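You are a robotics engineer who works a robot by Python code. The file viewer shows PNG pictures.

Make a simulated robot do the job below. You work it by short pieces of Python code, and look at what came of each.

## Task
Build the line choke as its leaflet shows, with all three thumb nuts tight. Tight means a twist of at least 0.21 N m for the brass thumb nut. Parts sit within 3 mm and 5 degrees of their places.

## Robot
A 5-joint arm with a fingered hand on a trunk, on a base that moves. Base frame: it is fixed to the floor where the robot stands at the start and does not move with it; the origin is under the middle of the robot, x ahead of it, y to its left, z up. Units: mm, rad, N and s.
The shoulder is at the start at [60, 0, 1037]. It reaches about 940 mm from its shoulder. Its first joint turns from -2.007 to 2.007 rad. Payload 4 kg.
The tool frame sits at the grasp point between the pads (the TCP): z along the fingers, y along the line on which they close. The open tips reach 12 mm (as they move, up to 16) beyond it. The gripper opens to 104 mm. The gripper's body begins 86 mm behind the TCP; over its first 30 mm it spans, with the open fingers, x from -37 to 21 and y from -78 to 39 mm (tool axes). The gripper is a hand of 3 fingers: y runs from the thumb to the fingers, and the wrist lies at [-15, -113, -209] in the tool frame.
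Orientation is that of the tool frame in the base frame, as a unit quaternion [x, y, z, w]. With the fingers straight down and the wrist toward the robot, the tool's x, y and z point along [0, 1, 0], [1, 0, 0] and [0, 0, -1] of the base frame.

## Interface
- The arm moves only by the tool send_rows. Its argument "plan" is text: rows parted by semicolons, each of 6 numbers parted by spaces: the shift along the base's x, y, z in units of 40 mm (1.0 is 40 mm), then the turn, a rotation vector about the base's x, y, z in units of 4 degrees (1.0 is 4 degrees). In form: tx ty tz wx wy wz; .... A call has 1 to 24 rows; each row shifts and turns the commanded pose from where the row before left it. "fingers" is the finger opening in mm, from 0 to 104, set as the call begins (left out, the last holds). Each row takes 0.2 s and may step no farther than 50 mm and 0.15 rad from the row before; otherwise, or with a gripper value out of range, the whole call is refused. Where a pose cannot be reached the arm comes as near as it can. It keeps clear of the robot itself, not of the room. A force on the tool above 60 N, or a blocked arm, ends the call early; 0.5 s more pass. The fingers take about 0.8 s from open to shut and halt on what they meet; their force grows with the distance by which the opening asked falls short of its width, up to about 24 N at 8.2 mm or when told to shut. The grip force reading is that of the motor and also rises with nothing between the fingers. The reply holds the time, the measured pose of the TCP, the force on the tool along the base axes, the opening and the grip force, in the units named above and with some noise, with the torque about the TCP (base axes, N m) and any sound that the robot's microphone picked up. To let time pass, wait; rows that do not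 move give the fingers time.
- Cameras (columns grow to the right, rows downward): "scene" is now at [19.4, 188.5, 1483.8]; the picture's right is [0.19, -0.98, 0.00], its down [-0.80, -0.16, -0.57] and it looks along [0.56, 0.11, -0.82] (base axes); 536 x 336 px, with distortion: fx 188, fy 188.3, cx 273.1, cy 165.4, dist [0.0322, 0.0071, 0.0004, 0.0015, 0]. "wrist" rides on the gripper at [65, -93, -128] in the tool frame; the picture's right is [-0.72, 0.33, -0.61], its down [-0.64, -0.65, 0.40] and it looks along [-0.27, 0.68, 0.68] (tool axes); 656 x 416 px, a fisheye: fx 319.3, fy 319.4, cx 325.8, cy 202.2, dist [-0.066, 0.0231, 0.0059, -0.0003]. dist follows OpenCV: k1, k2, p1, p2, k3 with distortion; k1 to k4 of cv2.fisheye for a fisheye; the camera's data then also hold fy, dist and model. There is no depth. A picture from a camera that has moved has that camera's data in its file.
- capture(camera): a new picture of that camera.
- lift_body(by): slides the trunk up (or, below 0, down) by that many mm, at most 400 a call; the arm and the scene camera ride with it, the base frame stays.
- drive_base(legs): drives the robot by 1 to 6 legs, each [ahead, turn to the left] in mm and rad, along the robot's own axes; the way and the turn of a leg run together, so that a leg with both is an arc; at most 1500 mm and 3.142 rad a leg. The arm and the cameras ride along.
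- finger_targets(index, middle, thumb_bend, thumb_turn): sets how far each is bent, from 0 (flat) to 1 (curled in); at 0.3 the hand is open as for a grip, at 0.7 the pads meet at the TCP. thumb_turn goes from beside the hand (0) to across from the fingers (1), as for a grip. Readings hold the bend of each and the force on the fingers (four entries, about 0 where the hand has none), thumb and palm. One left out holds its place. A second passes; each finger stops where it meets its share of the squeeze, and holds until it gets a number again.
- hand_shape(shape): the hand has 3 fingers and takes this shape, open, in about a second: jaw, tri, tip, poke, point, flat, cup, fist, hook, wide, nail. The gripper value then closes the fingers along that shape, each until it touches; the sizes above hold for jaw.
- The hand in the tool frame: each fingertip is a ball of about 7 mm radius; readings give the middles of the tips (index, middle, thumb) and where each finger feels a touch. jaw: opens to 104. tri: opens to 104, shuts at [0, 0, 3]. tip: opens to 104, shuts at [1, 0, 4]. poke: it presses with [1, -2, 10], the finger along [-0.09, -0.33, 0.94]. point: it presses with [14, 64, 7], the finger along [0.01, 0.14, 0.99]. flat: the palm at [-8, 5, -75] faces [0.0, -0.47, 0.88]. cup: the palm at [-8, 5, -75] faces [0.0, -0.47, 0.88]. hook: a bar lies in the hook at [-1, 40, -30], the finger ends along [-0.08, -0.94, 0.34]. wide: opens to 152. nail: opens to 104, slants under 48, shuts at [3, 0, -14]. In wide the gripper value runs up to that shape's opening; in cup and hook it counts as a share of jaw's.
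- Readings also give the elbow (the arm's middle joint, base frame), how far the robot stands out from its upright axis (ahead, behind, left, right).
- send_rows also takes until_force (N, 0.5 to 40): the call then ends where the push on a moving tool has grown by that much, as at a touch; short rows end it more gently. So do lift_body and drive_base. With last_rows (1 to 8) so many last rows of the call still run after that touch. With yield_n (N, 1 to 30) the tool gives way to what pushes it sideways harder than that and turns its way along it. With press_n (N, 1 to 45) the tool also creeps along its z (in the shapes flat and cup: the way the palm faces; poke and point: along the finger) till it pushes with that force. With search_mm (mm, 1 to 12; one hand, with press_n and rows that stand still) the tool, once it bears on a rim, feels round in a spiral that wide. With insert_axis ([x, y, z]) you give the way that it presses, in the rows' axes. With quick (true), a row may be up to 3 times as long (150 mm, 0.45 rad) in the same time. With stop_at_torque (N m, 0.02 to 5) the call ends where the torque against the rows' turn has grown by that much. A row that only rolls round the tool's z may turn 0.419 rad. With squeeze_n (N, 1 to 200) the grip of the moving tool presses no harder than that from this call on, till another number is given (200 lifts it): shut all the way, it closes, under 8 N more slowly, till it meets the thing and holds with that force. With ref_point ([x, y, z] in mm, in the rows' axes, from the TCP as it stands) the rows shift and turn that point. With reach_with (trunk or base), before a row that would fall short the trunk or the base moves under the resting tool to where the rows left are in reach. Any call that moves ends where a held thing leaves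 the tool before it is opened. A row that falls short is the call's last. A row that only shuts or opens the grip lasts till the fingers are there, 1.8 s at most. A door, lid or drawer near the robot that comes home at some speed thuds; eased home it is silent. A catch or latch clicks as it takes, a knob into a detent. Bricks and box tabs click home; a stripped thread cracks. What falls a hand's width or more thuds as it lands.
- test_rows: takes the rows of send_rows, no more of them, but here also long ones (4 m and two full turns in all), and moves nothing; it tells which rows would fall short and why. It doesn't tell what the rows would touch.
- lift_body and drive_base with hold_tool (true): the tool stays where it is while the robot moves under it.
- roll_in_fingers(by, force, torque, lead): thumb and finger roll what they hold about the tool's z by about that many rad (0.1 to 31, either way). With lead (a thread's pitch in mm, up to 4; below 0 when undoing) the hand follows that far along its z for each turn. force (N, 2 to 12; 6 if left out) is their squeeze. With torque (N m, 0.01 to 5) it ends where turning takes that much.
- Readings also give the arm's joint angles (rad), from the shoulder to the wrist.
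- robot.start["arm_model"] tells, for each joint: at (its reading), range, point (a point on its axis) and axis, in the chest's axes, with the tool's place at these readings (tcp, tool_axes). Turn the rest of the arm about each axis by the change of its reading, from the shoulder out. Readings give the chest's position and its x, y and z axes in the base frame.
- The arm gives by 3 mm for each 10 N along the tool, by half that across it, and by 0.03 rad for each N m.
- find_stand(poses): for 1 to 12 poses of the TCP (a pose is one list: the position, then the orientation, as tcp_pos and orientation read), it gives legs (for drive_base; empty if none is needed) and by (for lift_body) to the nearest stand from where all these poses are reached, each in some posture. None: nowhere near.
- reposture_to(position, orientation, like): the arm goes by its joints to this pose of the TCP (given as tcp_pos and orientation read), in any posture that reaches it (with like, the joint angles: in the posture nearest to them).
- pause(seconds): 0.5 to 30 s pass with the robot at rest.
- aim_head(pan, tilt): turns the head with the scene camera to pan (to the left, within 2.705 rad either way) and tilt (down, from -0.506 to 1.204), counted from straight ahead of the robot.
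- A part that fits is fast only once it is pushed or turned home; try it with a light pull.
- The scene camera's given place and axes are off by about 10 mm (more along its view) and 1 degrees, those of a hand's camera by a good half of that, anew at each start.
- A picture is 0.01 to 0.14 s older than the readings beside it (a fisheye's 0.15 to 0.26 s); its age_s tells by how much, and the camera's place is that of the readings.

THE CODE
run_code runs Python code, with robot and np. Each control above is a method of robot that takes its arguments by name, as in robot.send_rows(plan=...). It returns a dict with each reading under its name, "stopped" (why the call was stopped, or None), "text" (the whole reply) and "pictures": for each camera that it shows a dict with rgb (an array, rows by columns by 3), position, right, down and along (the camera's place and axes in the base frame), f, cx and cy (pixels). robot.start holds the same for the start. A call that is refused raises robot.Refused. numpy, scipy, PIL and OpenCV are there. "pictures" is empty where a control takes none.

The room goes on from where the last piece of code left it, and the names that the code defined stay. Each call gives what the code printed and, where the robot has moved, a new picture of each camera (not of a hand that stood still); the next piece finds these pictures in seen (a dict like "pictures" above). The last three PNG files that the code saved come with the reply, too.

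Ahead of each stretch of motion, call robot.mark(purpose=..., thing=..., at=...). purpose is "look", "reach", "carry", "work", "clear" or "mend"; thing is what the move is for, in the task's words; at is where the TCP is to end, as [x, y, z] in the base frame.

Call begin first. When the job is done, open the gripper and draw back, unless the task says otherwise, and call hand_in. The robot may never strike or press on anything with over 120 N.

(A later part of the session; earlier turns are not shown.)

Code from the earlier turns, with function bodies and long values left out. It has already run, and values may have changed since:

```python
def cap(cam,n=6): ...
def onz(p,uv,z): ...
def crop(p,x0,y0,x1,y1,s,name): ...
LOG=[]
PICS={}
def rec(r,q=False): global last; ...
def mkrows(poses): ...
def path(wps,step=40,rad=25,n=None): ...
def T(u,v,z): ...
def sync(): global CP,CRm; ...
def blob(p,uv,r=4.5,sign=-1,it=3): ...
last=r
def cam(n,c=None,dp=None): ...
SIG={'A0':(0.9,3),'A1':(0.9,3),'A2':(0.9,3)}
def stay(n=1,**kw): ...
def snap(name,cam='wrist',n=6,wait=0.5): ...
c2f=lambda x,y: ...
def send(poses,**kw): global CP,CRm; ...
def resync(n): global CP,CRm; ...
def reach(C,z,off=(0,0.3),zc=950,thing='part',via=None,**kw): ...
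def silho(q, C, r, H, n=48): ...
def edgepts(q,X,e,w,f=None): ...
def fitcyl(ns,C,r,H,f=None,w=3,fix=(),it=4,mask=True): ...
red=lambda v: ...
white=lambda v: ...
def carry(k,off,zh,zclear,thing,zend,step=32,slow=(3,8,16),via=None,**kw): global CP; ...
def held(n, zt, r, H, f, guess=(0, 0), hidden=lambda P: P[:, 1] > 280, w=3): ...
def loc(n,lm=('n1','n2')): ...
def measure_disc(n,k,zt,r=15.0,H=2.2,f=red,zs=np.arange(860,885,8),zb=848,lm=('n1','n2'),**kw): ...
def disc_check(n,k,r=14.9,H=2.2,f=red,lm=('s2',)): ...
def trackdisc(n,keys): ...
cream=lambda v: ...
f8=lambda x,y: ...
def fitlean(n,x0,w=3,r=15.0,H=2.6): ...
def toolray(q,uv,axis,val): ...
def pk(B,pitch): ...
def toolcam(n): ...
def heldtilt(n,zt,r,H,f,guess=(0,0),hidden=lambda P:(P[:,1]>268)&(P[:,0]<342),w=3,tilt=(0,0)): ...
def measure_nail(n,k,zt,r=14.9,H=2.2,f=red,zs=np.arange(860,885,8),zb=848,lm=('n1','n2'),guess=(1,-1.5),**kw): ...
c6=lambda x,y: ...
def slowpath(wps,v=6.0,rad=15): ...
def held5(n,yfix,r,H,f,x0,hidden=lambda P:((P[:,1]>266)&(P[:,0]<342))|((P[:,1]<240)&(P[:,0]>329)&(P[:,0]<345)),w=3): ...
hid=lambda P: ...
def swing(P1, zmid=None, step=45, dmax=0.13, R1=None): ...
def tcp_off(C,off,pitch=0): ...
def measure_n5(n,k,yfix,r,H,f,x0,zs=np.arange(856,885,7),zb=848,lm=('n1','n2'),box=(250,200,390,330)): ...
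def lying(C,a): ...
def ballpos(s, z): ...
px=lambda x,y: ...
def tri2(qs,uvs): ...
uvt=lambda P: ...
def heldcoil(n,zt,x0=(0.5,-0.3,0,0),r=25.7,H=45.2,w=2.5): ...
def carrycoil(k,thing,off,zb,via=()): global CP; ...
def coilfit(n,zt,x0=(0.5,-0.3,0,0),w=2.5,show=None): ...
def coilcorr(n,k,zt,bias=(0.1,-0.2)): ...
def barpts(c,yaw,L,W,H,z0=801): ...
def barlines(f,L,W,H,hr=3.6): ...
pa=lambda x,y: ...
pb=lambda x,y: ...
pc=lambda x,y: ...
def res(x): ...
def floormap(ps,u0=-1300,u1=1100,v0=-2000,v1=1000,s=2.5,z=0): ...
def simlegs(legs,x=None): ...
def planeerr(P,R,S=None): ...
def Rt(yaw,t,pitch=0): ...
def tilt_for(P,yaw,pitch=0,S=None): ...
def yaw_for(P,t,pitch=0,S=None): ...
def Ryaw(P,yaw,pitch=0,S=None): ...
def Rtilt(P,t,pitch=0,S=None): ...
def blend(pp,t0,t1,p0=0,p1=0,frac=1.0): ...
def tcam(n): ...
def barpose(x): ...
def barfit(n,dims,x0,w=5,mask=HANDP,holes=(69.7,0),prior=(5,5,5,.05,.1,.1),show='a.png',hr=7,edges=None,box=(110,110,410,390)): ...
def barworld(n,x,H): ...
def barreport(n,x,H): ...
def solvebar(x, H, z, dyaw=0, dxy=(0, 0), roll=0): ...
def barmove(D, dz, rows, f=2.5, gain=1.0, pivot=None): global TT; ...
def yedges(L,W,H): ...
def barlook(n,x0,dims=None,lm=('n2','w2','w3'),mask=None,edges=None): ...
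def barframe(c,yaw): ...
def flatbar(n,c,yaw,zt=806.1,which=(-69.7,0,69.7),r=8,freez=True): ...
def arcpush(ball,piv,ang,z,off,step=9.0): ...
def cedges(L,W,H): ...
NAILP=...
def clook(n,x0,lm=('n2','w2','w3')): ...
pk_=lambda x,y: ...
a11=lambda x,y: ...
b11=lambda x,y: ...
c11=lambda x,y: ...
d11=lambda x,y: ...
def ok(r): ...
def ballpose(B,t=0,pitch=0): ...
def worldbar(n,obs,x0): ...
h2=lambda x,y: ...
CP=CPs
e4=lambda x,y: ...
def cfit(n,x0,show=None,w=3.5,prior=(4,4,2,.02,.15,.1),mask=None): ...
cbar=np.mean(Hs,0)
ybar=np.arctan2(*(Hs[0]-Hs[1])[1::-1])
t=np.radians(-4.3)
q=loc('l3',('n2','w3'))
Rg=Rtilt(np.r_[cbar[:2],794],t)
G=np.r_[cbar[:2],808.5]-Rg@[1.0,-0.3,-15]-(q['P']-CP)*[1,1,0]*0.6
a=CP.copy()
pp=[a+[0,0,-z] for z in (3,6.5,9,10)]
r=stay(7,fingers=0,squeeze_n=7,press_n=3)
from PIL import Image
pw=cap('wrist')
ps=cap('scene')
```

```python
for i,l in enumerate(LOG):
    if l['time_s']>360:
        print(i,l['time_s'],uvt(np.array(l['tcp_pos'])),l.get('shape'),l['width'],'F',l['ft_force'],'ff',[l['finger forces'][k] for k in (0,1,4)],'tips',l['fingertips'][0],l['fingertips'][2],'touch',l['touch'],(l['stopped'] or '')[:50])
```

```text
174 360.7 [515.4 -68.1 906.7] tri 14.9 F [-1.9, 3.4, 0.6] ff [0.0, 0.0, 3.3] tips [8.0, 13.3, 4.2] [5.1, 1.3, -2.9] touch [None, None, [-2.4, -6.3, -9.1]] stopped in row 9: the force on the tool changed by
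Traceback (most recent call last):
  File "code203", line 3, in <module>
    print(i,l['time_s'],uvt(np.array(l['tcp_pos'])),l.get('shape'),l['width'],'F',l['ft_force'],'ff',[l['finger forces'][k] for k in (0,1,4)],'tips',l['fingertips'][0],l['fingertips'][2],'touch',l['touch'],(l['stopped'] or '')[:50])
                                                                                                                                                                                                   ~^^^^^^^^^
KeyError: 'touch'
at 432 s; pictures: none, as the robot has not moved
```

```python
for i,l in enumerate(LOG):
    if l['time_s']>361:
        print(i,l['time_s'],uvt(np.array(l['tcp_pos'])),l.get('shape'),l['width'],'F',l['ft_force'],'ff',[l['finger forces'][k] for k in (0,1,4)],'tips',l['fingertips'][0],l['fingertips'][2],'touch',l.get('touch'),(l['stopped'] or '')[:60])
print(list(PICS)[-25:])
```

```text
175 363.4 [514.6 -68.8 905. ] tri 53.9 F [-0.7, -0.4, -0.1] ff [0.0, 0.0, 0.0] tips [9.0, 34.0, 3.7] [-0.2, -35.0, 2.7] touch None 
176 367.5 [499.3 403.9 841. ] tri 66.5 F [-0.4, 0.6, -0.1] ff [0.0, 0.0, 0.1] tips [9.0, 41.5, 3.2] [-0.3, -43.1, 3.1] touch None 
177 369.6 [500.9 405.8 811.3] tri 66.5 F [0.5, 0.8, 1.2] ff [0.1, 2.4, 0.0] tips [9.0, 41.5, 3.2] [-0.3, -43.1, 3.1] touch [None, [-12.5, 42.4, 12.1], None] 
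178 371.9 [488.6 350.5 813.4] tri 67.2 F [-0.5, -0.1, -0.6] ff [0.1, 0.2, 0.0] tips [9.0, 41.5, 3.2] [-0.3, -43.1, 3.1] touch None 
179 373.4 [469.6 322.2 812.1] tri 68.1 F [-0.7, 0.4, 0.1] ff [0.0, 0.1, 0.0] tips [9.0, 41.5, 3.2] [-0.3, -43.1, 3.1] touch None 
180 374.9 [461.5 366.4 827.8] tri 67.8 F [-0.1, -0.3, 0.3] ff [0.0, 0.0, 0.0] tips [9.0, 41.5, 3.2] [-0.3, -43.1, 3.1] touch None 
181 375.8 [461.8 366.3 827.7] nail 94.8 F [-0.2, 0.8, 0.9] ff [0.0, 0.0, 0.0] tips [0.7, 56.3, 3.0] [0.4, -58.9, 2.5] touch None 
182 380.2 [464.2 365.1 797.4] nail 36.2 F [0.8, -0.4, -0.8] ff [0.0, 0.0, 0.0] tips [1.3, 24.3, -14.3] [0.9, -25.6, -15.0] touch None 
183 381.0 [462.5 367.5 793.9] nail 36.3 F [0.7, 0.6, 0.0] ff [0.0, 0.0, 0.0] tips [2.9, 24.8, -14.1] [0.9, -25.6, -15.0] touch None 
184 381.9 [463.4 368.2 793. ] nail 36.8 F [1.3, 0.5, 4.3] ff [3.6, 0.1, 0.5] tips [2.9, 24.8, -14.1] [0.9, -25.6, -15.0] touch [[5.3, 21.6, -6.7], None, [1.0, -25.7, -7.4]] 
185 382.8 [463.8 368.3 792.5] nail 26.3 F [0.9, 1.7, 3.0] ff [2.9, 0.0, 0.3] tips [3.0, 17.4, -14.5] [1.5, -24.2, -15.0] touch [[5.9, 12.4, -7.9], None, None] 
186 384.7 [462.5 367.7 819.2] nail 20.1 F [0.6, 0.0, -1.2] ff [11.4, 0.0, 11.3] tips [3.4, 16.9, -13.0] [2.0, -20.2, -14.1] touch [[0.0, 11.6, -10.4], None, [1.1, -13.6, -11.1]] 
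187 389.4 [511.2 -72.4 925. ] nail 19.7 F [0.5, -0.1, -0.4] ff [10.8, 0.1, 10.6] tips [3.4, 16.9, -13.0] [2.0, -20.2, -14.1] touch [[1.5, 11.6, -10.2], None, [-0.3, -14.6, -10.9]] 
188 390.6 [509.4 -74.3 918.2] nail 15.8 F [0.1, 0.0, 0.3] ff [0.1, 0.1, 0.0] tips [2.8, 8.6, -17.4] [3.3, -14.6, -16.4] touch None 
189 391.9 [509.3 -74.8 916.3] nail 0.0 F [0.1, 0.4, -0.8] ff [0.0, 0.0, 0.1] tips [3.1, 1.8, -14.1] [3.2, -7.8, -14.6] touch None stopped in row 1: the held thing left the tool; the commande
190 393.5 [509.3 -73.7 916.6] point 0.0 F [-1.5, -0.5, -0.3] ff [0.0, 0.1, 0.0] tips [14.6, 65.5, -1.8] [18.5, 33.8, -28.1] touch None 
191 394.9 [ 507.6 -141.7  916.7] point 95.9 F [-0.1, -0.2, -0.8] ff [0.1, 0.0, 0.0] tips [14.3, 63.2, -0.2] [16.8, 31.7, -27.3] touch None 
192 396.9 [419.  -50.8 858.3] point 95.9 F [0.2, 0.5, 0.2] ff [0.1, 0.0, 0.0] tips [14.3, 63.2, -0.2] [16.8, 31.7, -27.3] touch None 
193 398.5 [419.  -50.4 834.9] point 95.9 F [-0.9, -0.6, -0.5] ff [0.0, 0.0, 0.0] tips [14.3, 63.2, -0.2] [16.8, 31.7, -27.3] touch None 
194 400.2 [398.2 -50.1 838.1] point 95.9 F [0.1, -0.9, -1.1] ff [0.0, 0.0, 0.0] tips [14.3, 63.2, -0.2] [16.8, 31.7, -27.3] touch None 
195 401.5 [376.7 -87.  837.2] point 95.9 F [-0.1, 0.0, -0.8] ff [0.0, 0.0, 0.1] tips [14.3, 63.2, -0.2] [16.8, 31.7, -27.3] touch None 
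196 402.7 [375.7 -85.7 833.3] point 95.9 F [-0.6, -1.1, -0.5] ff [0.0, 0.0, 0.0] tips [14.3, 63.2, -0.2] [16.8, 31.7, -27.3] touch None 
197 403.6 [375.1 -85.6 832.9] point 0.0 F [-0.5, 0.2, 3.1] ff [4.4, 0.0, 0.0] tips [13.7, 61.8, -0.6] [16.8, 31.7, -27.3] touch [[16.4, 68.1, 4.6], None, None] 
198 406.4 [355.4 -48.5 829.8] point 96.0 F [0.3, 0.3, -0.3] ff [0.1, 0.0, 0.0] tips [13.6, 63.5, 0.2] [16.8, 31.7, -27.3] touch None 
199 408.1 [399.9 -85.1 822. ] point 96.0 F [0.4, -0.5, -0.6] ff [0.1, 0.0, 0.0] tips [13.6, 63.5, 0.2] [16.8, 31.7, -27.3] touch None 
200 410.0 [386.1 -83.6 821.2] point 0.0 F [2.3, 1.1, 4.0] ff [1.1, 0.1, 0.0] tips [12.6, 64.5, -0.5] [16.8, 31.7, -27.3] touch [[12.1, 68.2, 3.8], None, None] 
201 412.2 [385.8 -84.7 860.2] point 0.0 F [-0.1, 0.8, 0.9] ff [0.0, 0.1, 0.1] tips [14.2, 62.2, 0.4] [16.8, 31.7, -27.3] touch None 
202 413.1 [385.7 -84.7 860. ] tri 95.3 F [0.0, -0.5, 0.8] ff [0.0, 0.0, 0.0] tips [8.9, 57.9, 3.5] [2.2, -50.2, 3.9] touch None 
203 415.4 [424.5 -76.2 823.2] tri 34.8 F [0.0, 0.3, -0.1] ff [0.0, 0.0, 0.1] tips [9.2, 24.3, 3.2] [-0.3, -24.9, 3.2] touch None 
204 416.8 [425.8 -77.3 812. ] tri 31.1 F [-1.7, 0.5, 5.6] ff [0.1, 2.0, 3.6] tips [8.3, 21.7, 4.1] [-0.5, -23.1, 2.3] touch [None, [-8.9, 29.2, 6.0], [4.6, -25.7, 11.8]] 
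205 418.1 [425.3 -75.1 811.4] tri 22.0 F [-2.2, -0.7, 5.8] ff [3.2, 3.4, 11.1] tips [9.2, 16.1, 4.7] [-1.2, -20.1, 3.2] touch [[8.1, 11.6, 4.1], [-8.9, 11.4, 4.6], [1.0, -18.5, 7.4]] 
206 418.7 [425.4 -75.1 811.4] tri 21.2 F [-2.5, -1.7, 4.6] ff [3.4, 3.3, 10.9] tips [8.0, 16.0, 3.8] [0.1, -20.2, 3.2] touch [[8.1, 11.6, 3.6], [-8.9, 12.1, 5.7], [0.9, -18.3, 6.9]] 
207 420.3 [424.2 -75.9 821.9] tri 7.2 F [0.0, 0.7, -0.9] ff [0.1, 0.0, 0.0] tips [9.1, 11.1, 3.5] [-1.1, -11.8, 2.2] touch None stopped in row 6: the held thing left the tool; the commande
208 421.6 [424.8 -76.  870.8] tri 0.0 F [0.3, -0.2, 0.3] ff [0.0, 0.0, 0.0] tips [9.3, 2.1, 3.5] [0.0, -4.1, 1.8] touch None 
209 422.8 [398.6 -79.  845.2] tri 0.0 F [-1.2, 0.3, 0.1] ff [0.0, 0.1, 0.1] tips [9.3, 2.1, 3.5] [0.0, -4.1, 1.8] touch None 
210 423.7 [398.8 -79.1 845.3] nail 96.0 F [0.2, -0.3, 0.2] ff [0.0, 0.1, 0.0] tips [1.9, 52.8, 4.4] [-0.1, -53.4, 3.0] touch None 
211 426.0 [398.8 -79.1 845.3] nail 31.5 F [-0.2, -0.2, 0.0] ff [0.0, 0.0, 0.0] tips [1.6, 23.5, -13.9] [0.9, -23.8, -15.3] touch None 
212 427.4 [423.8 -79.2 802.1] nail 31.5 F [-0.5, -0.9, 0.3] ff [0.0, 0.0, 0.0] tips [1.6, 23.5, -13.9] [0.9, -23.8, -15.3] touch None 
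213 428.6 [423.1 -77.9 795.3] nail 32.1 F [-1.2, 0.8, 10.4] ff [10.7, 0.1, 0.0] tips [2.6, 22.5, -15.1] [0.9, -23.8, -15.3] touch [[1.5, 31.9, -11.5], None, None] 
214 429.4 [422.9 -78.2 796.6] nail 30.8 F [-1.0, -1.8, 5.0] ff [5.4, 0.0, 0.0] tips [1.7, 22.9, -15.2] [0.9, -23.8, -15.3] touch [[0.7, 32.7, -10.4], None, None] 
215 431.7 [422.4 -76.6 798.5] nail 18.5 F [-0.2, 0.0, 4.1] ff [10.0, 0.0, 10.9] tips [3.3, 15.7, -11.4] [2.0, -20.5, -13.7] touch [[-0.7, 11.1, -8.0], None, [-1.3, -15.0, -7.9]] 
['j1', 'j2', 'j3', 'j4', 'j5', 'j6', 'j7', 'j8', 'j9', 'k0', 'k1', 'k2', 'k3', 'k4', 'k5', 'k6', 'k7', 'k8', 'k9', 'l0', 'l1', 'l2', 'l3', 'l4', 'l5']
at 432 s; pictures: none, as the robot has not moved
```

```python
for k in list(PICS)[-25:]:
    print(k,PICS[k]['rd']['time_s'],PICS[k]['rd'].get('shape'),PICS[k]['rd']['width'],uvt(np.array(PICS[k]['rd']['tcp_pos'])))
print(cbar,ybar,t)
```

```text
j1 371.9 tri 67.2 [488.6 350.5 813.4]
j2 375.8 nail 94.8 [461.8 366.3 827.7]
j3 380.2 nail 36.2 [464.2 365.1 797.4]
j4 381.0 nail 36.3 [462.5 367.5 793.9]
j5 381.9 nail 36.8 [463.4 368.2 793. ]
j6 382.8 nail 26.3 [463.8 368.3 792.5]
j7 384.7 nail 20.1 [462.5 367.7 819.2]
j8 389.4 nail 19.7 [511.2 -72.4 925. ]
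j9 390.6 nail 15.8 [509.4 -74.3 918.2]
k0 390.6 nail 15.8 [509.4 -74.3 918.2]
k1 394.9 point 95.9 [ 507.6 -141.7  916.7]
k2 398.5 point 95.9 [419.  -50.4 834.9]
k3 400.2 point 95.9 [398.2 -50.1 838.1]
k4 402.7 point 95.9 [375.7 -85.7 833.3]
k5 406.4 point 96.0 [355.4 -48.5 829.8]
k6 410.0 point 0.0 [386.1 -83.6 821.2]
k7 412.2 point 0.0 [385.8 -84.7 860.2]
k8 415.4 tri 34.8 [424.5 -76.2 823.2]
k9 416.8 tri 31.1 [425.8 -77.3 812. ]
l0 418.7 tri 21.2 [425.4 -75.1 811.4]
l1 420.3 tri 7.2 [424.2 -75.9 821.9]
l2 420.3 tri 7.2 [424.2 -75.9 821.9]
l3 426.0 nail 31.5 [398.8 -79.1 845.3]
l4 427.4 nail 31.5 [423.8 -79.2 802.1]
l5 431.7 nail 18.5 [422.4 -76.6 798.5]
[425.015  64.247 809.   ] 1.958060906799528 -0.07504915783575616
at 432 s; pictures: none, as the robot has not moved
```

```python
ims=[Image.fromarray(PICS[k]['rgb'][100:390,130:440]).resize((775,725),Image.BICUBIC) for k in ('j6','j7','j8','j9')]
W_=Image.new('RGB',(1550,1450))
for i,im in enumerate(ims): W_.paste(im,((i%2)*775,(i//2)*725))
W_.save('a.png')
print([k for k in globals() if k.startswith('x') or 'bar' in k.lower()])
for k in ('xc','xb','xn','BOT','TT','PP'):
    print(k,globals().get(k))
```

```text
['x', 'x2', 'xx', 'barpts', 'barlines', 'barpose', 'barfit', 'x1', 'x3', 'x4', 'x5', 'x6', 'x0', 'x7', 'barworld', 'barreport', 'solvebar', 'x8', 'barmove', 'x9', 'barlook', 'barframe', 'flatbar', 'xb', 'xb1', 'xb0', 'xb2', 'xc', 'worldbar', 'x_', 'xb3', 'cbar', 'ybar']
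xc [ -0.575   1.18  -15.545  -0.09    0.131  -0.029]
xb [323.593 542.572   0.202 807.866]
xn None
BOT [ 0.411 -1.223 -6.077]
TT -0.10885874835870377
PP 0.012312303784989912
at 432 s; pictures: a.png
```

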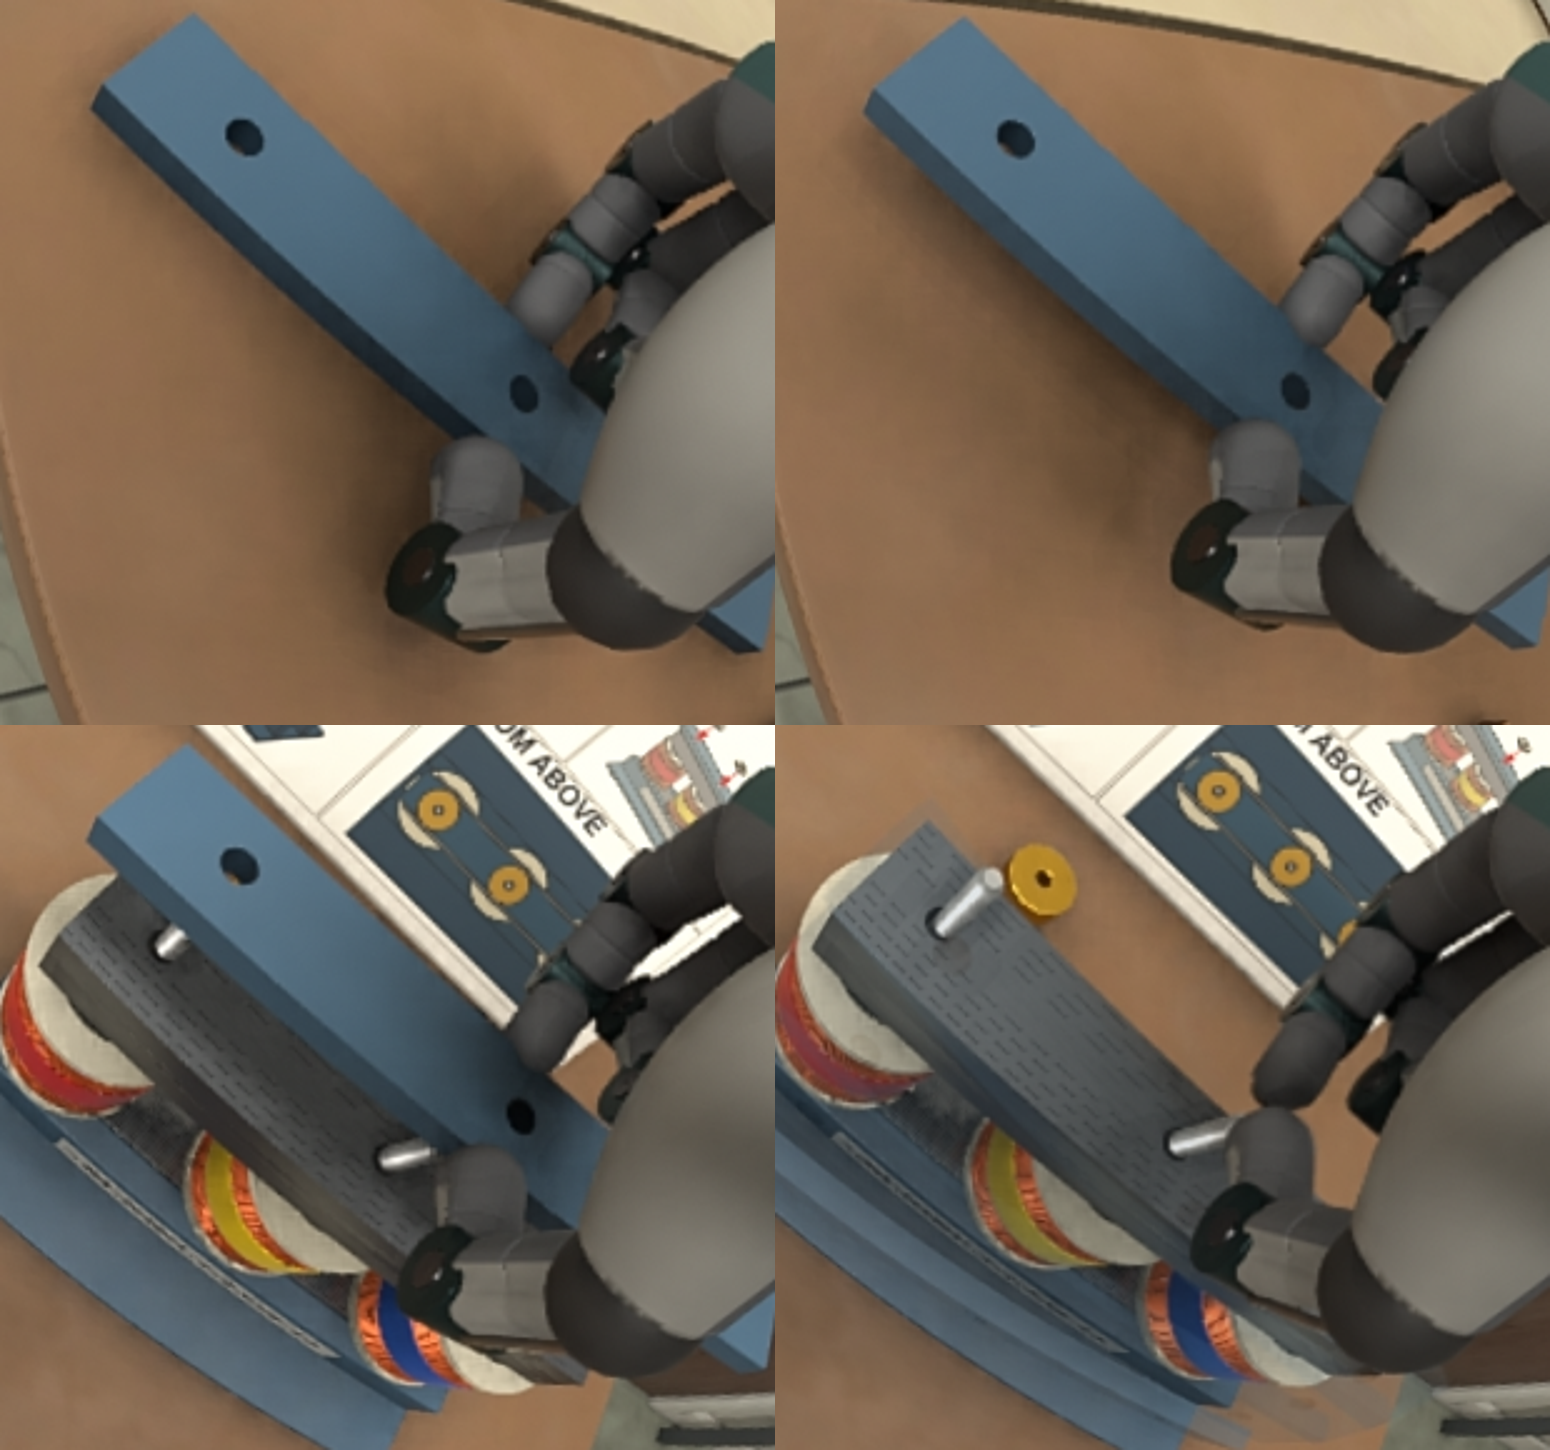

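```python
sync(); P0=CP.copy(); t0=np.radians(-4.3)
print(np.degrees(yaw_for(P0,t0))-18.78, uvt(P0))
P1=T(414.3,-76.6,799.4); y1=yaw_for(P0,t0)+np.radians(6.0); t1=tilt_for(P1,y1); print(np.degrees(t1))
robot.mark(purpose='mend',thing='clamp bar',at=P1.round().tolist())
pp=[P0+(P1-P0)*a+[0,0,b] for a,b in ((.12,.6),(.4,.5),(.7,.2),(.92,0),(1,0))]
r=send([(p,Rtilt(p,t0+(t1-t0)*a)) for p,a in zip(pp,(.12,.4,.7,.92,1))])
print(r['touch'],r['fingertips'])
snap('l6'); crop(PICS['l6'],110,80,470,400,3.5,'a.png')
```

```text
3.4148700863895165 [422.4 -76.6 798.5]
-8.486162429976515
t 433.2 stop None tcp [417.9, 59.2, 797.8] z [ 0.076 -0.129 -0.989] F [0.6, -0.2, 2.3] T [-0.02, 0.06, -0.02] w 17.6 gf 6.9 [10.7, 0.1, 0.0, 0.0, 10.0, 0.0]
    ['touch: [[0.4, 11.9, -8.0], -, [0.3, -14.4, -8.3]]', "joints allow a turn about the tool's z of: [0.0, 0.0]"]
[[0.4, 11.9, -8.0], None, [0.3, -14.4, -8.3]] [[1.4, 15.8, -12.0], [-9.2, -2.5, -58.2], [3.0, -20.6, -14.1]]
at 433 s; pictures: scene, wrist, a.png
```

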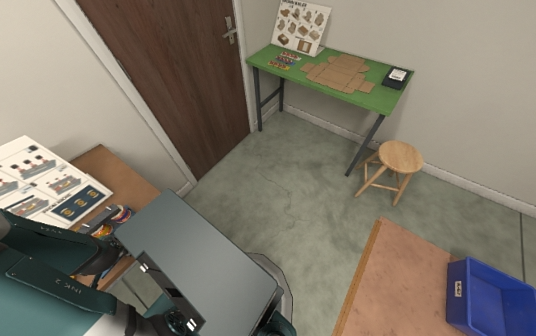

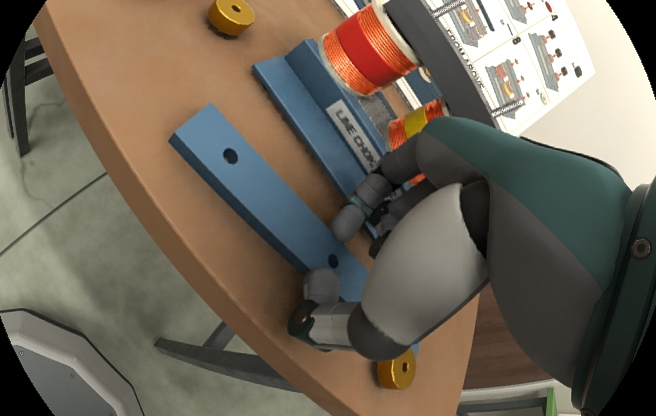

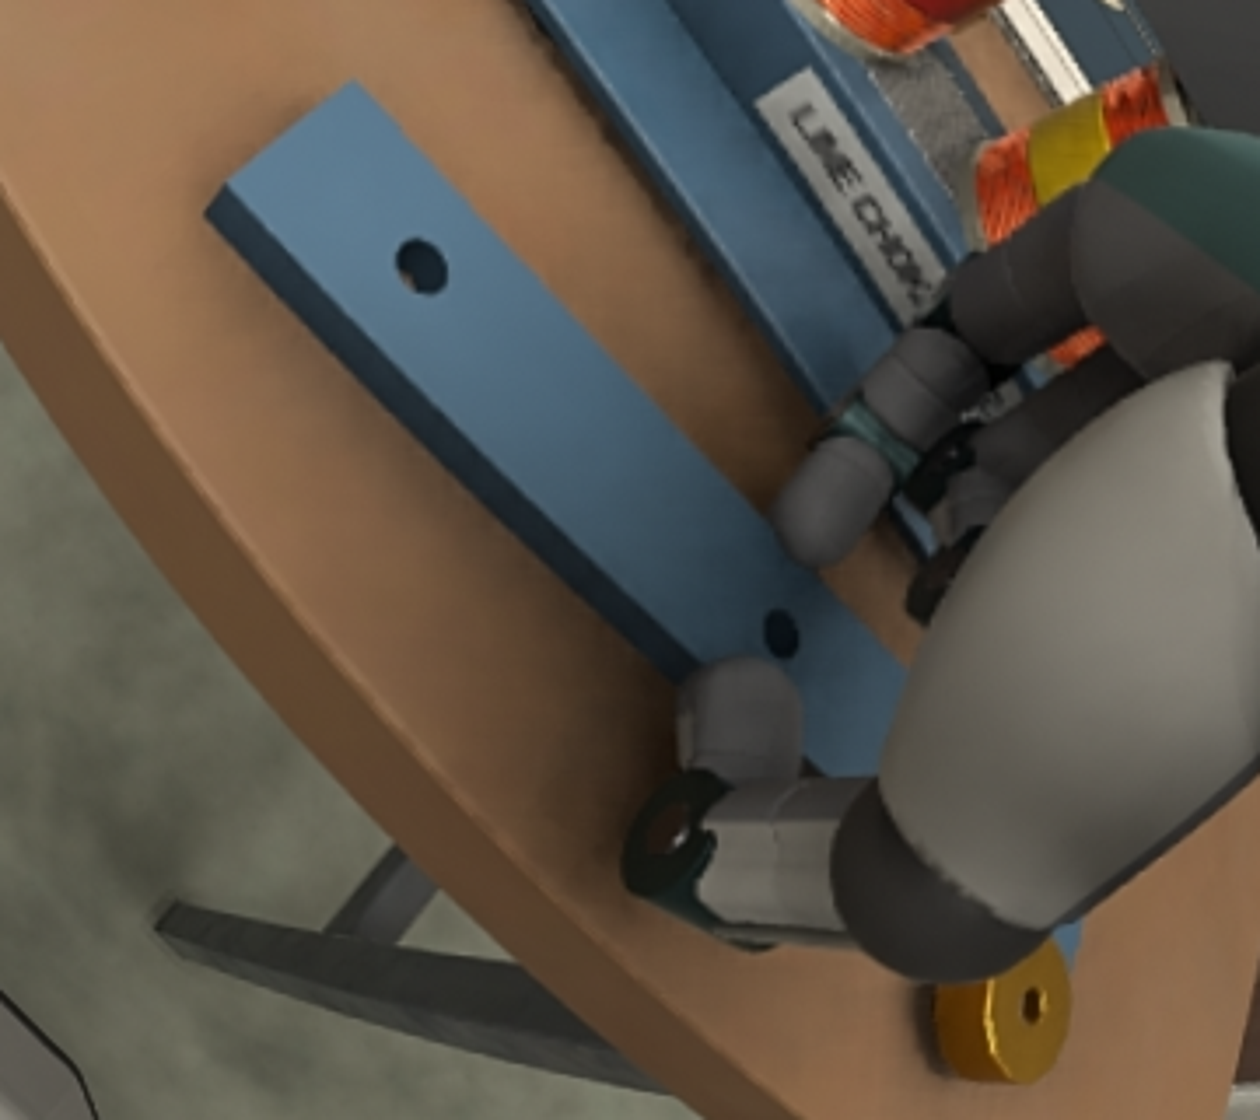

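```python
SIG['l6']=(1.5,4.0); q=loc('l6',('n2',))
print(uvt(q['P']), q['R'][:,2])
c=T(413,-76,0); xf=flatbar('l6',c,np.radians(18.78+90+9.4),which=(0,69.7))
x=cfit('l6',[0,-1.5,-10,0,0.14,0],show='a.png',mask=NAILP,w=6)
print([uvt(q['P']+q['R']@barpose(x)(s,0,0)) for s in (69.7,0,-69.7)])
print('n3',uvt(onz(q,blob(PICS['l6'],[405,367],4),815.4)))
```

```text
l6 34 dp [ 0.173 -0.006  1.025  3.239 -0.03  -1.478] rms 0.11814239726212555
[414.8 -78.1 799. ] [ 0.075 -0.127 -0.989]
bar at [412.9 -77.8 808.1] yaw rel U 99.5 res 0.04
bar [-0.8  -1.76 -9.03] rot deg [-1.03  8.4  -0.12] res 0.1 [46, 46, 12, 45, 10] [array([0. , 0.2]), array([-0., -0.])]
[array([401.4,  -9.1, 808. ]), array([412.9, -77.9, 808. ]), array([ 424.4, -146.6,  808.1])]
n3 [ 397.8 -152.6  815.4]
at 433 s; pictures: a.png
```

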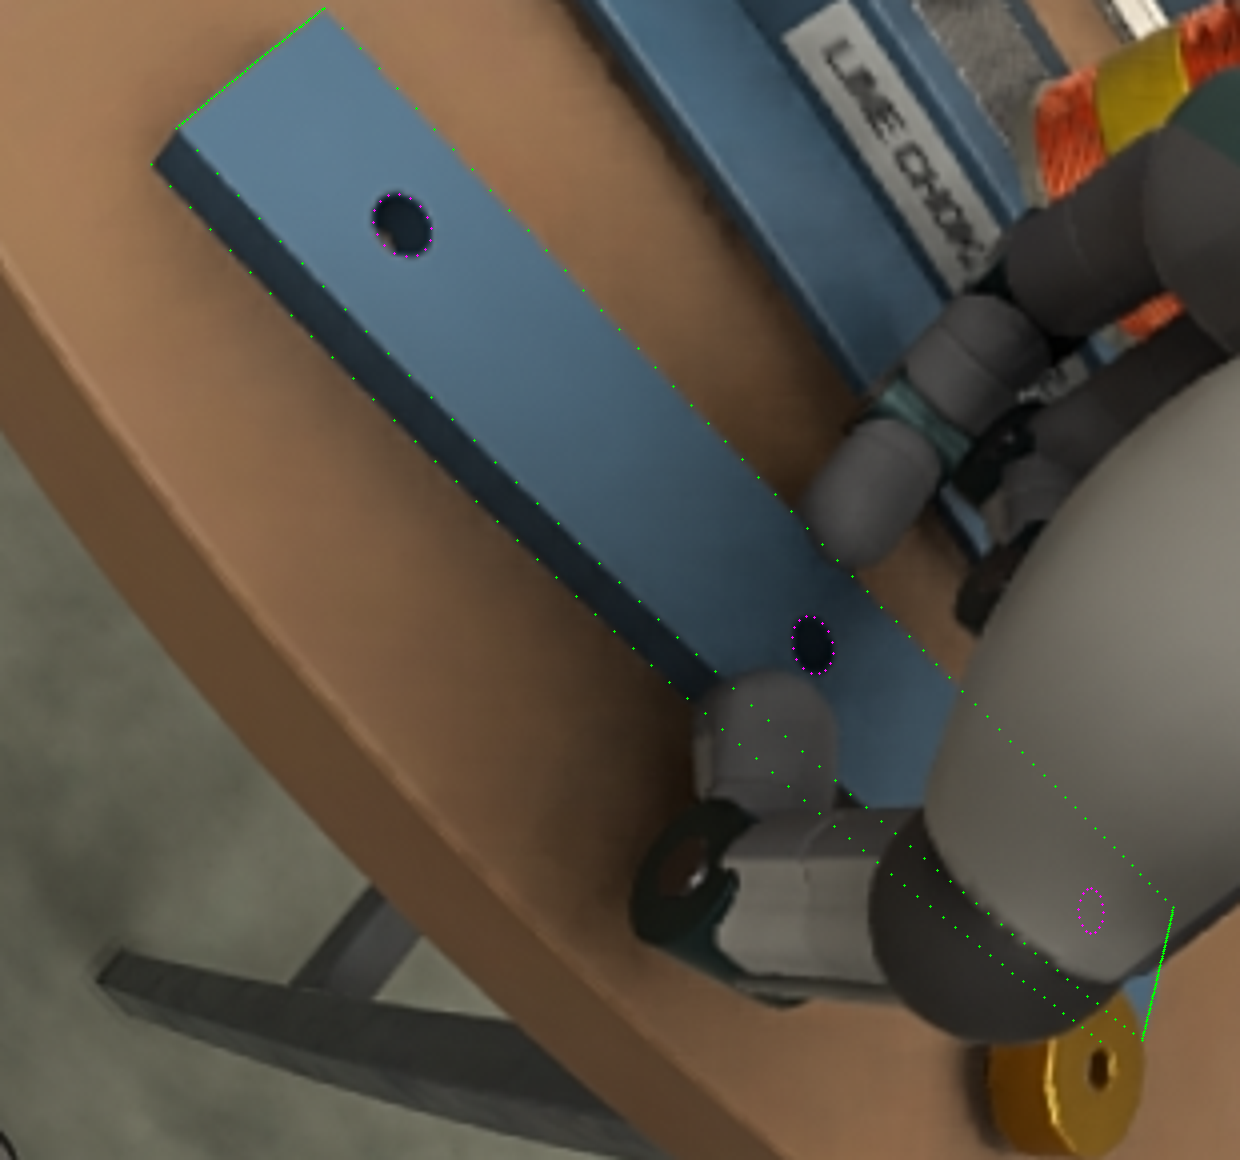

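```python
resync('l6'); tt=np.radians(-8.5)
Pn=T(413.0,-77.6,799.0)
robot.mark(purpose='reach',thing='clamp bar',at=T(413,-77.6,792.5).round().tolist())
r=send([(Pn+[0,0,0.5],Rtilt(Pn,tt)),(Pn,Rtilt(Pn,tt))],fingers=31)
r=send([(Pn+[0,0,-z],Rtilt(Pn,tt)) for z in (2.5,4.5,6,7,8)],until_force=2.5)
print(r.get('touch'),r['fingertips'])
SIG['l7']=(1.5,4.0); q=loc('l7',('n2',)); print(uvt(q['P']),uvt(CP))
x=cfit('l7',[0,0,-15,0,0.147,0],show='a.png',mask=NAILP,w=6)
```

```text
t 434.1 stop None tcp [415.6, 58.2, 798.5] z [ 0.069 -0.13  -0.989] F [0.6, -0.2, -0.2] T [0.01, 0.03, 0.01] w 32.0 gf 0.1 [0.0, 0.0, 0.0, 0.1, 0.0, 0.0]
    ["joints allow a turn about the tool's z of: [0.0, 0.0]"]
t 435.4 stop stopped in row 4: the force on the tool changed by as much as was asked; the commanded pose now lies on the row's line, as far along as the tool got tcp [415.1, 60.3, 794.6] z [ 0.07  -0.131 -0.989] F [-0.1, 0.2, 2.1] T [0.02, -0.02, 0.01] w 30.8 gf 0.1 [2.0, 0.0, 0.1, 0.0, 0.1, 0.0]
    ['touch: [[4.9, 19.6, -5.5], -, -]', "joints allow a turn about the tool's z of: [0.0, 0.0]", "stopped in row 4: the force on the tool changed by as much as was asked; the commanded pose now lies on the row's line, as far along as the tool got"]
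[[4.9, 19.6, -5.5], None, None] [[2.0, 22.4, -14.4], [-9.0, -3.0, -47.5], [2.3, -23.9, -14.3]]
l7 35 dp [-0.133  0.164  1.237  1.366 -1.966  0.124] rms 0.07983077413703275
[412.4 -76.4 795. ] [413.  -77.6 794.6]
bar [ -1.38  -0.78 -13.4 ] rot deg [-1.39  8.46 -0.81] res 0.12 [38, 45, 12, 43, 12] [array([-0. ,  0.3]), array([-0.1,  0.1])]
at 435 s; pictures: scene, wrist, a.png
```

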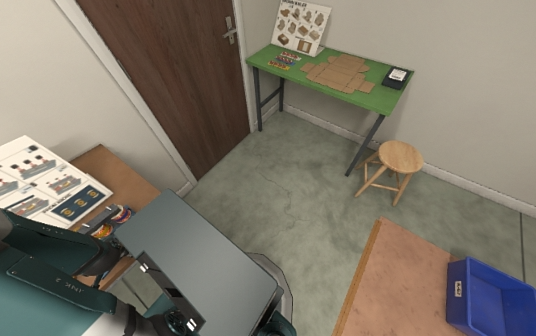

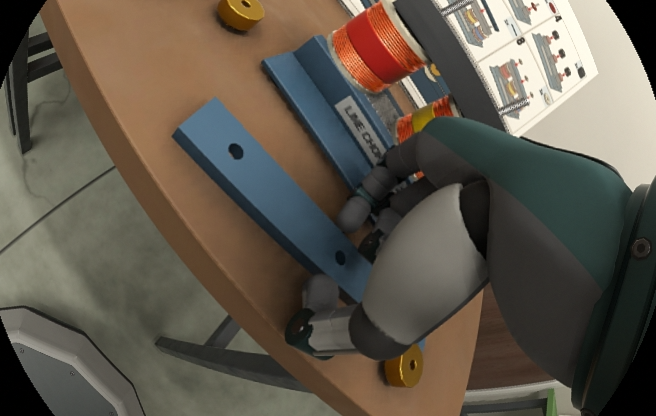

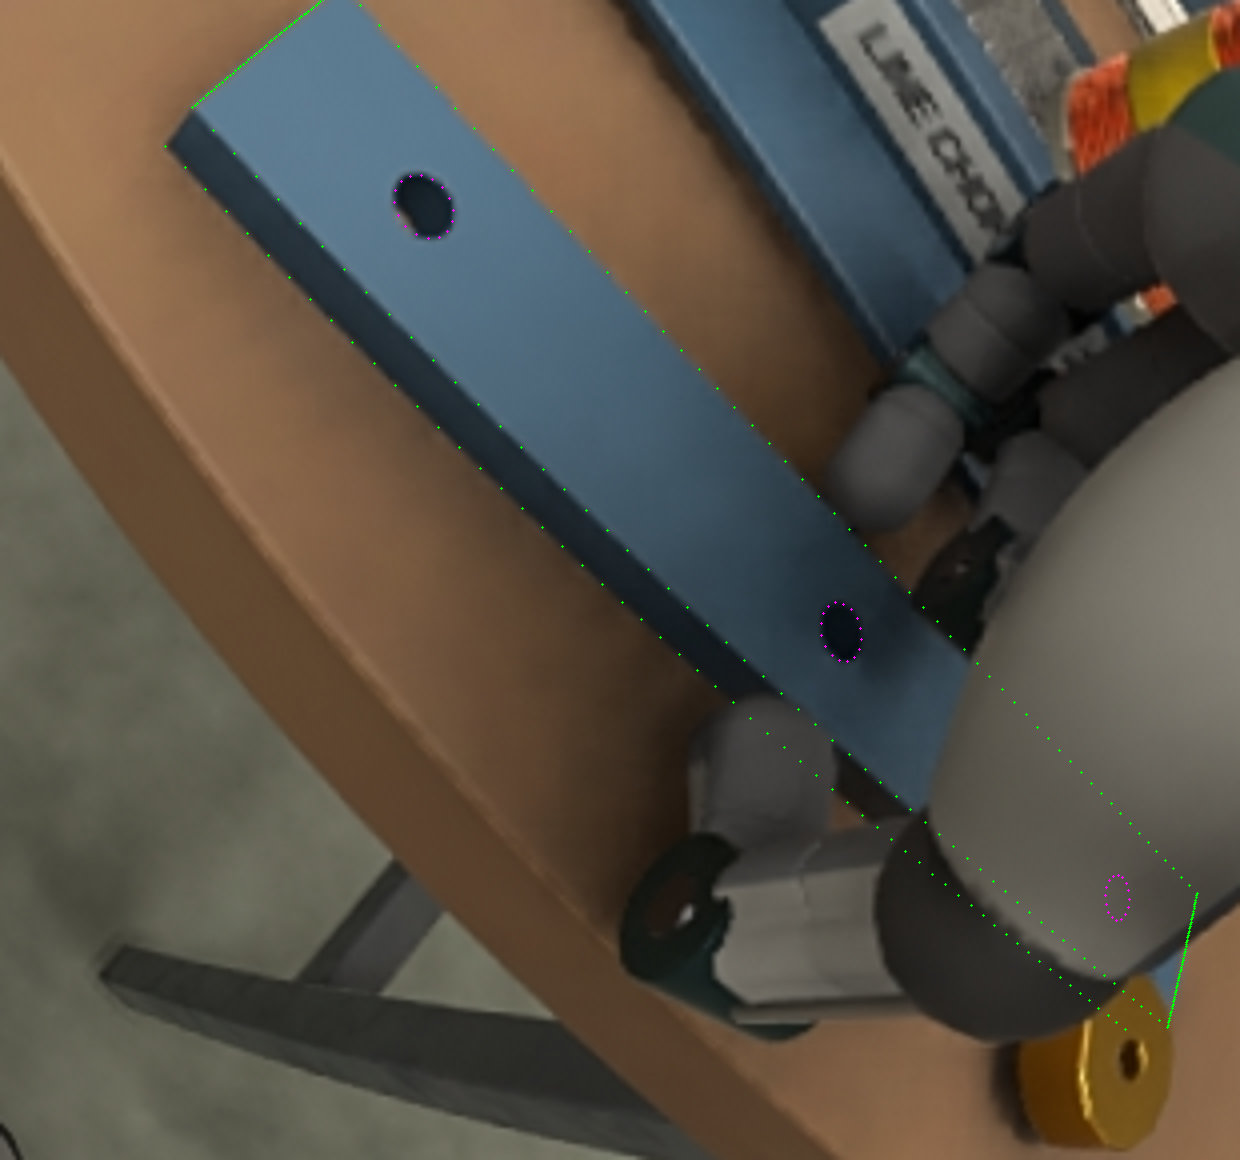

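```python
q=cam('l7'); n3=onz(q,blob(PICS['l7'],[411,364],4),815.4); print(uvt(n3))
for u_ in (394,397):
  for z_ in (803,816):
    P=T(u_,-77.5,z_); t1=tilt_for(P,np.radians(18.78+3.5))
    r=robot.test_rows(plan=mkrows([(P,Rtilt(P,t1))])); print(u_,z_,np.degrees(t1),r['text'][:300])
print(robot.start['arm_model'])
crop(PICS['l7'],370,330,440,400,10,'a.png')
```

```text
[ 398.1 -152.   815.4]
394 803 -4.555502666961562 every row is in reach
fingertips at the last pose, as now bent (base frame): [[417.0, 66.0, 816.0], [396.0, 48.0, 850.0], [374.0, 48.0, 817.0]]
394 816 -4.555502666961562 every row is in reach
fingertips at the last pose, as now bent (base frame): [[417.0, 66.0, 829.0], [396.0, 48.0, 863.0], [374.0, 48.0, 830.0]]
397 803 -4.542017835965113 every row is in reach
fingertips at the last pose, as now bent (base frame): [[419.0, 66.0, 816.0], [399.0, 49.0, 850.0], [377.0, 49.0, 817.0]]
397 816 -4.542017835965113 every row is in reach
fingertips at the last pose, as now bent (base frame): [[419.0, 66.0, 829.0], [399.0, 49.0, 863.0], [377.0, 49.0, 830.0]]
{'at': [0.60912, 0.40876, 0.0, 1.56539, 0.0, 0.52168, -0.0075], 'range': [[-1.95477, 1.95477], [-0.31416, 2.70526], [0.0, 0.0], [0.03491, 2.56563], [0.0, 0.0], [-2.00713, 2.00713], [-3.00197, 3.00197]], 'point': [[60.0, 0.0, -99.9], [60.0, 0.0, 0.1], [93.2, -23.1, 93.5], [198.7, -96.8, 296.6], [296.3, -164.9, 286.4], [478.2, -291.8, 191.8], [512.8, -315.9, 135.9]], 'axis': [[0.0, 0.0, -1.0], [0.5722, 0.8201, 0.0], [0.0, 0.0, 0.0], [0.5722, 0.8201, 0.0], [0.0, 0.0, 0.0], [0.5722, 0.8201, 0.0], [0.4935, -0.3443, -0.7987]], 'slides': [False, False, False, False, False, False, False], 'tcp': [579.7, -344.5, -17.5], 'tool_axes': [[0.5672, 0.8235, -0.0045], [0.8235, -0.5673, -0.0001], [-0.0026, -0.0037, -1.0]]}
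at 435 s; pictures: scene, wrist, a.png
```

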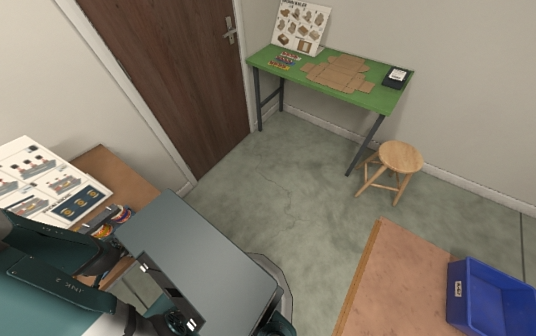

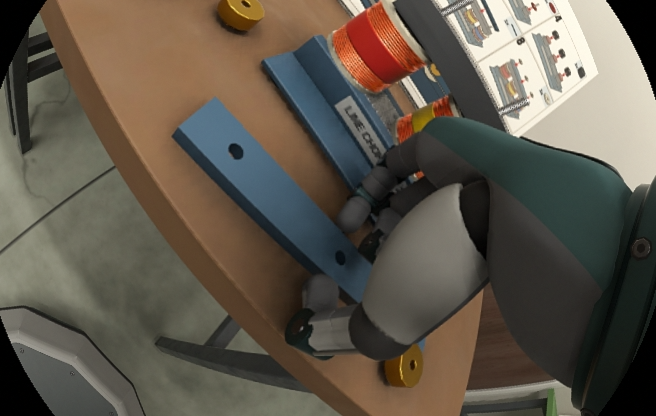

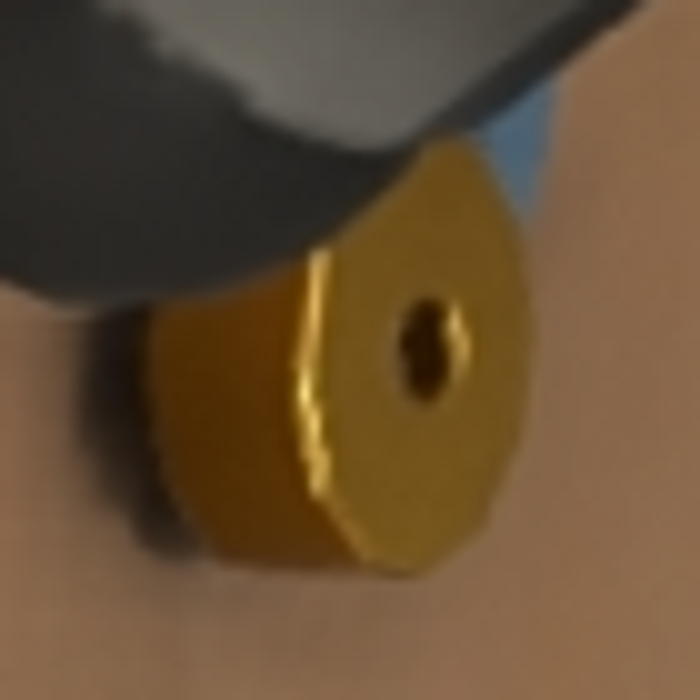

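```python
robot.mark(purpose='reach',thing='clamp bar',at=CP.round().tolist())
r=stay(7,fingers=0,squeeze_n=5,press_n=3)
print(r.get('touch'),r['fingertips'])
SIG['l8']=(1.5,4.0); q=loc('l8',('n2',)); print(uvt(q['P']),uvt(CP))
x=cfit('l8',[-1.4,-0.8,-14,0,0.147,0],show='a.png',mask=NAILP,w=5)
```

```text
t 438.0 stop None tcp [415.6, 59.2, 792.5] z [ 0.07  -0.131 -0.989] F [0.7, -2.0, 4.2] T [0.06, -0.05, -0.02] w 22.2 gf 5.1 [8.2, 0.0, 0.0, 0.0, 6.1, 0.0]
    ['mean force: [0.04, -1.64, 3.75]', 'touch: [[1.2, 13.1, -9.8], -, [1.6, -14.5, -12.8]]', "joints allow a turn about the tool's z of: [0.0, 0.0]"]
[[1.2, 13.1, -9.8], None, [1.6, -14.5, -12.8]] [[1.7, 17.7, -13.3], [-8.6, -2.9, -56.0], [2.1, -19.0, -14.6]]
l8 34 dp [-0.228  0.567  1.643  1.585 -2.393  0.891] rms 0.09041038953423428
[412.5 -76.6 794. ] [412.5 -77.7 792.5]
bar [ -1.34  -0.94 -13.91] rot deg [-1.32  8.54 -1.12] res 0.13 [38, 43, 12, 44, 11] [array([-0. ,  0.3]), array([ 0., -0.])]
at 438 s; pictures: scene, wrist, a.png
```

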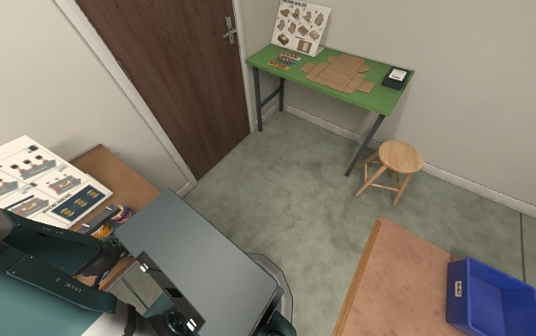

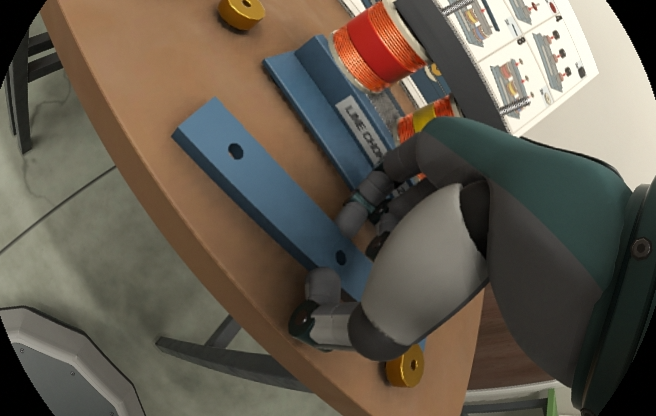

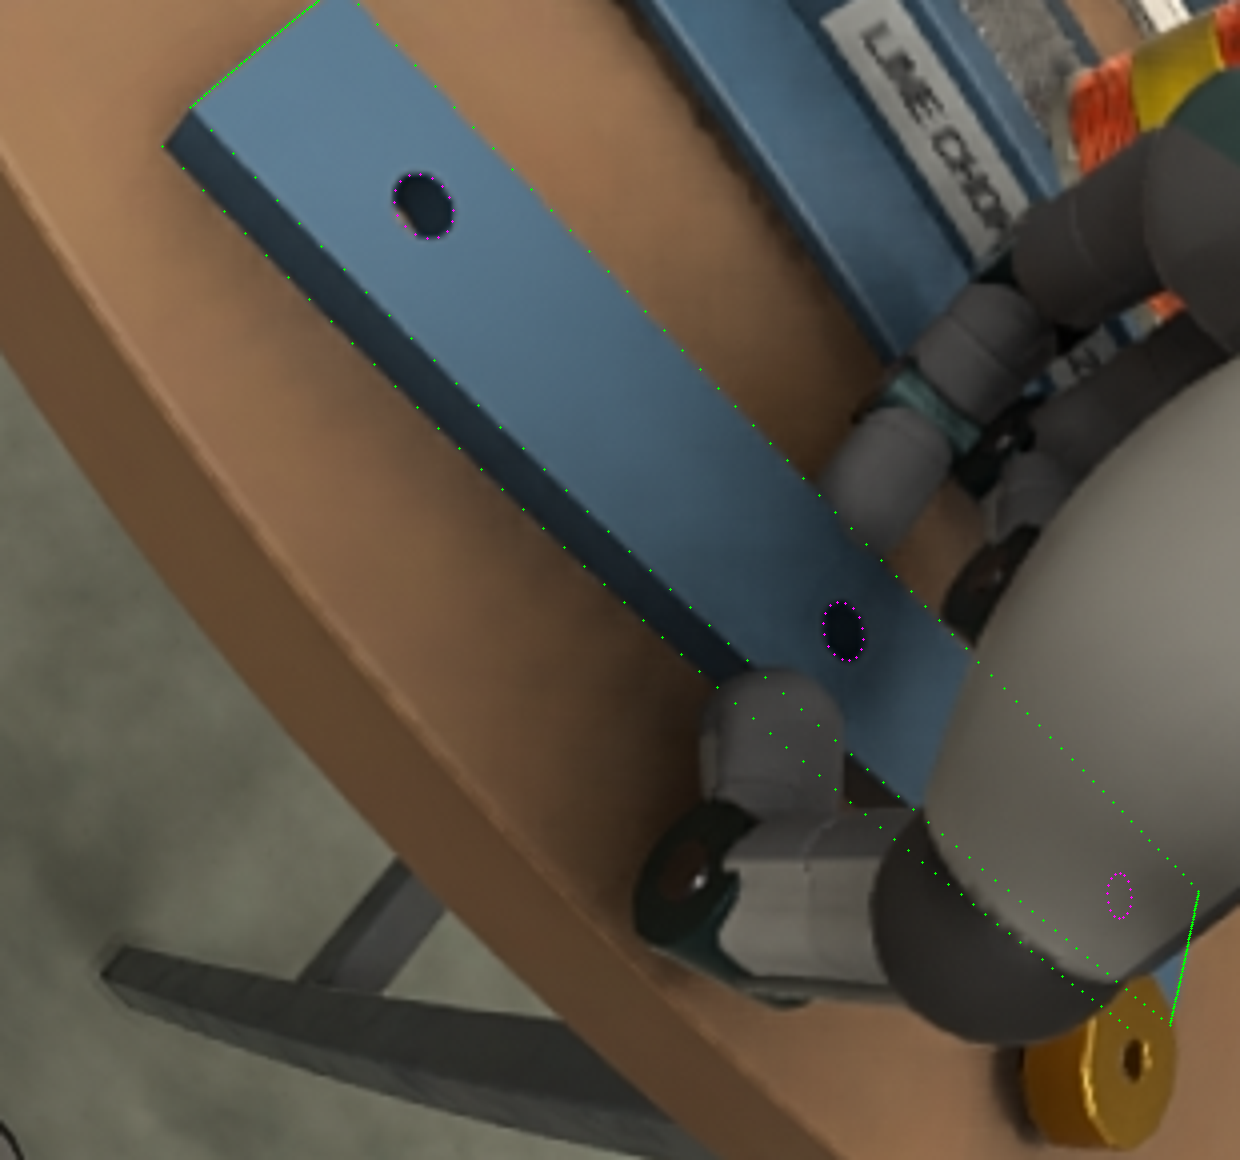

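```python
resync('l8'); tt=np.radians(-8.5); Pn=T(412.5,-77.2,793.5)
robot.mark(purpose='mend',thing='clamp bar',at=T(396.5,-77.5,803).round().tolist())
r=ok(send([(Pn+[0,0,z],Rtilt(Pn,tt)) for z in (3,9,16,21.5,24)]))
print(r.get('touch'),r['fingertips'])
snap('l9',n=2,wait=0.25); q=cam('l9')
x=cfit('l9',[-1.4,-0.8,-14,0,0.147,0],show='a.png',mask=NAILP,w=6)
print([uvt(q['P']+q['R']@barpose(x)(s,0,8)) for s in (93.7,0,-93.7)])
```

```text
t 439.4 stop None tcp [414.7, 59.3, 817.8] z [ 0.071 -0.133 -0.989] F [1.0, 0.1, -1.3] T [0.01, -0.01, 0.0] w 21.2 gf 4.9 [4.7, 0.0, 0.0, 0.0, 4.5, 0.0]
    ['touch: [[0.4, 13.1, -11.9], -, [2.3, -13.0, -13.1]]', "joints allow a turn about the tool's z of: [0.0, 0.0]"]
[[0.4, 13.1, -11.9], None, [2.3, -13.0, -13.1]] [[1.7, 17.7, -13.3], [-8.6, -2.9, -56.0], [2.1, -19.0, -14.6]]
bar [ -1.22  -0.82 -13.03] rot deg [-0.98 11.49 -0.34] res 0.13 [37, 48, 12, 44, 8] [array([0.1, 0.2]), array([-0. ,  0.1])]
[array([394.8,  15.6, 827.2]), array([410.7, -76.7, 822.7]), array([ 426.6, -168.9,  818.2])]
at 439 s; pictures: scene, wrist, a.png
```

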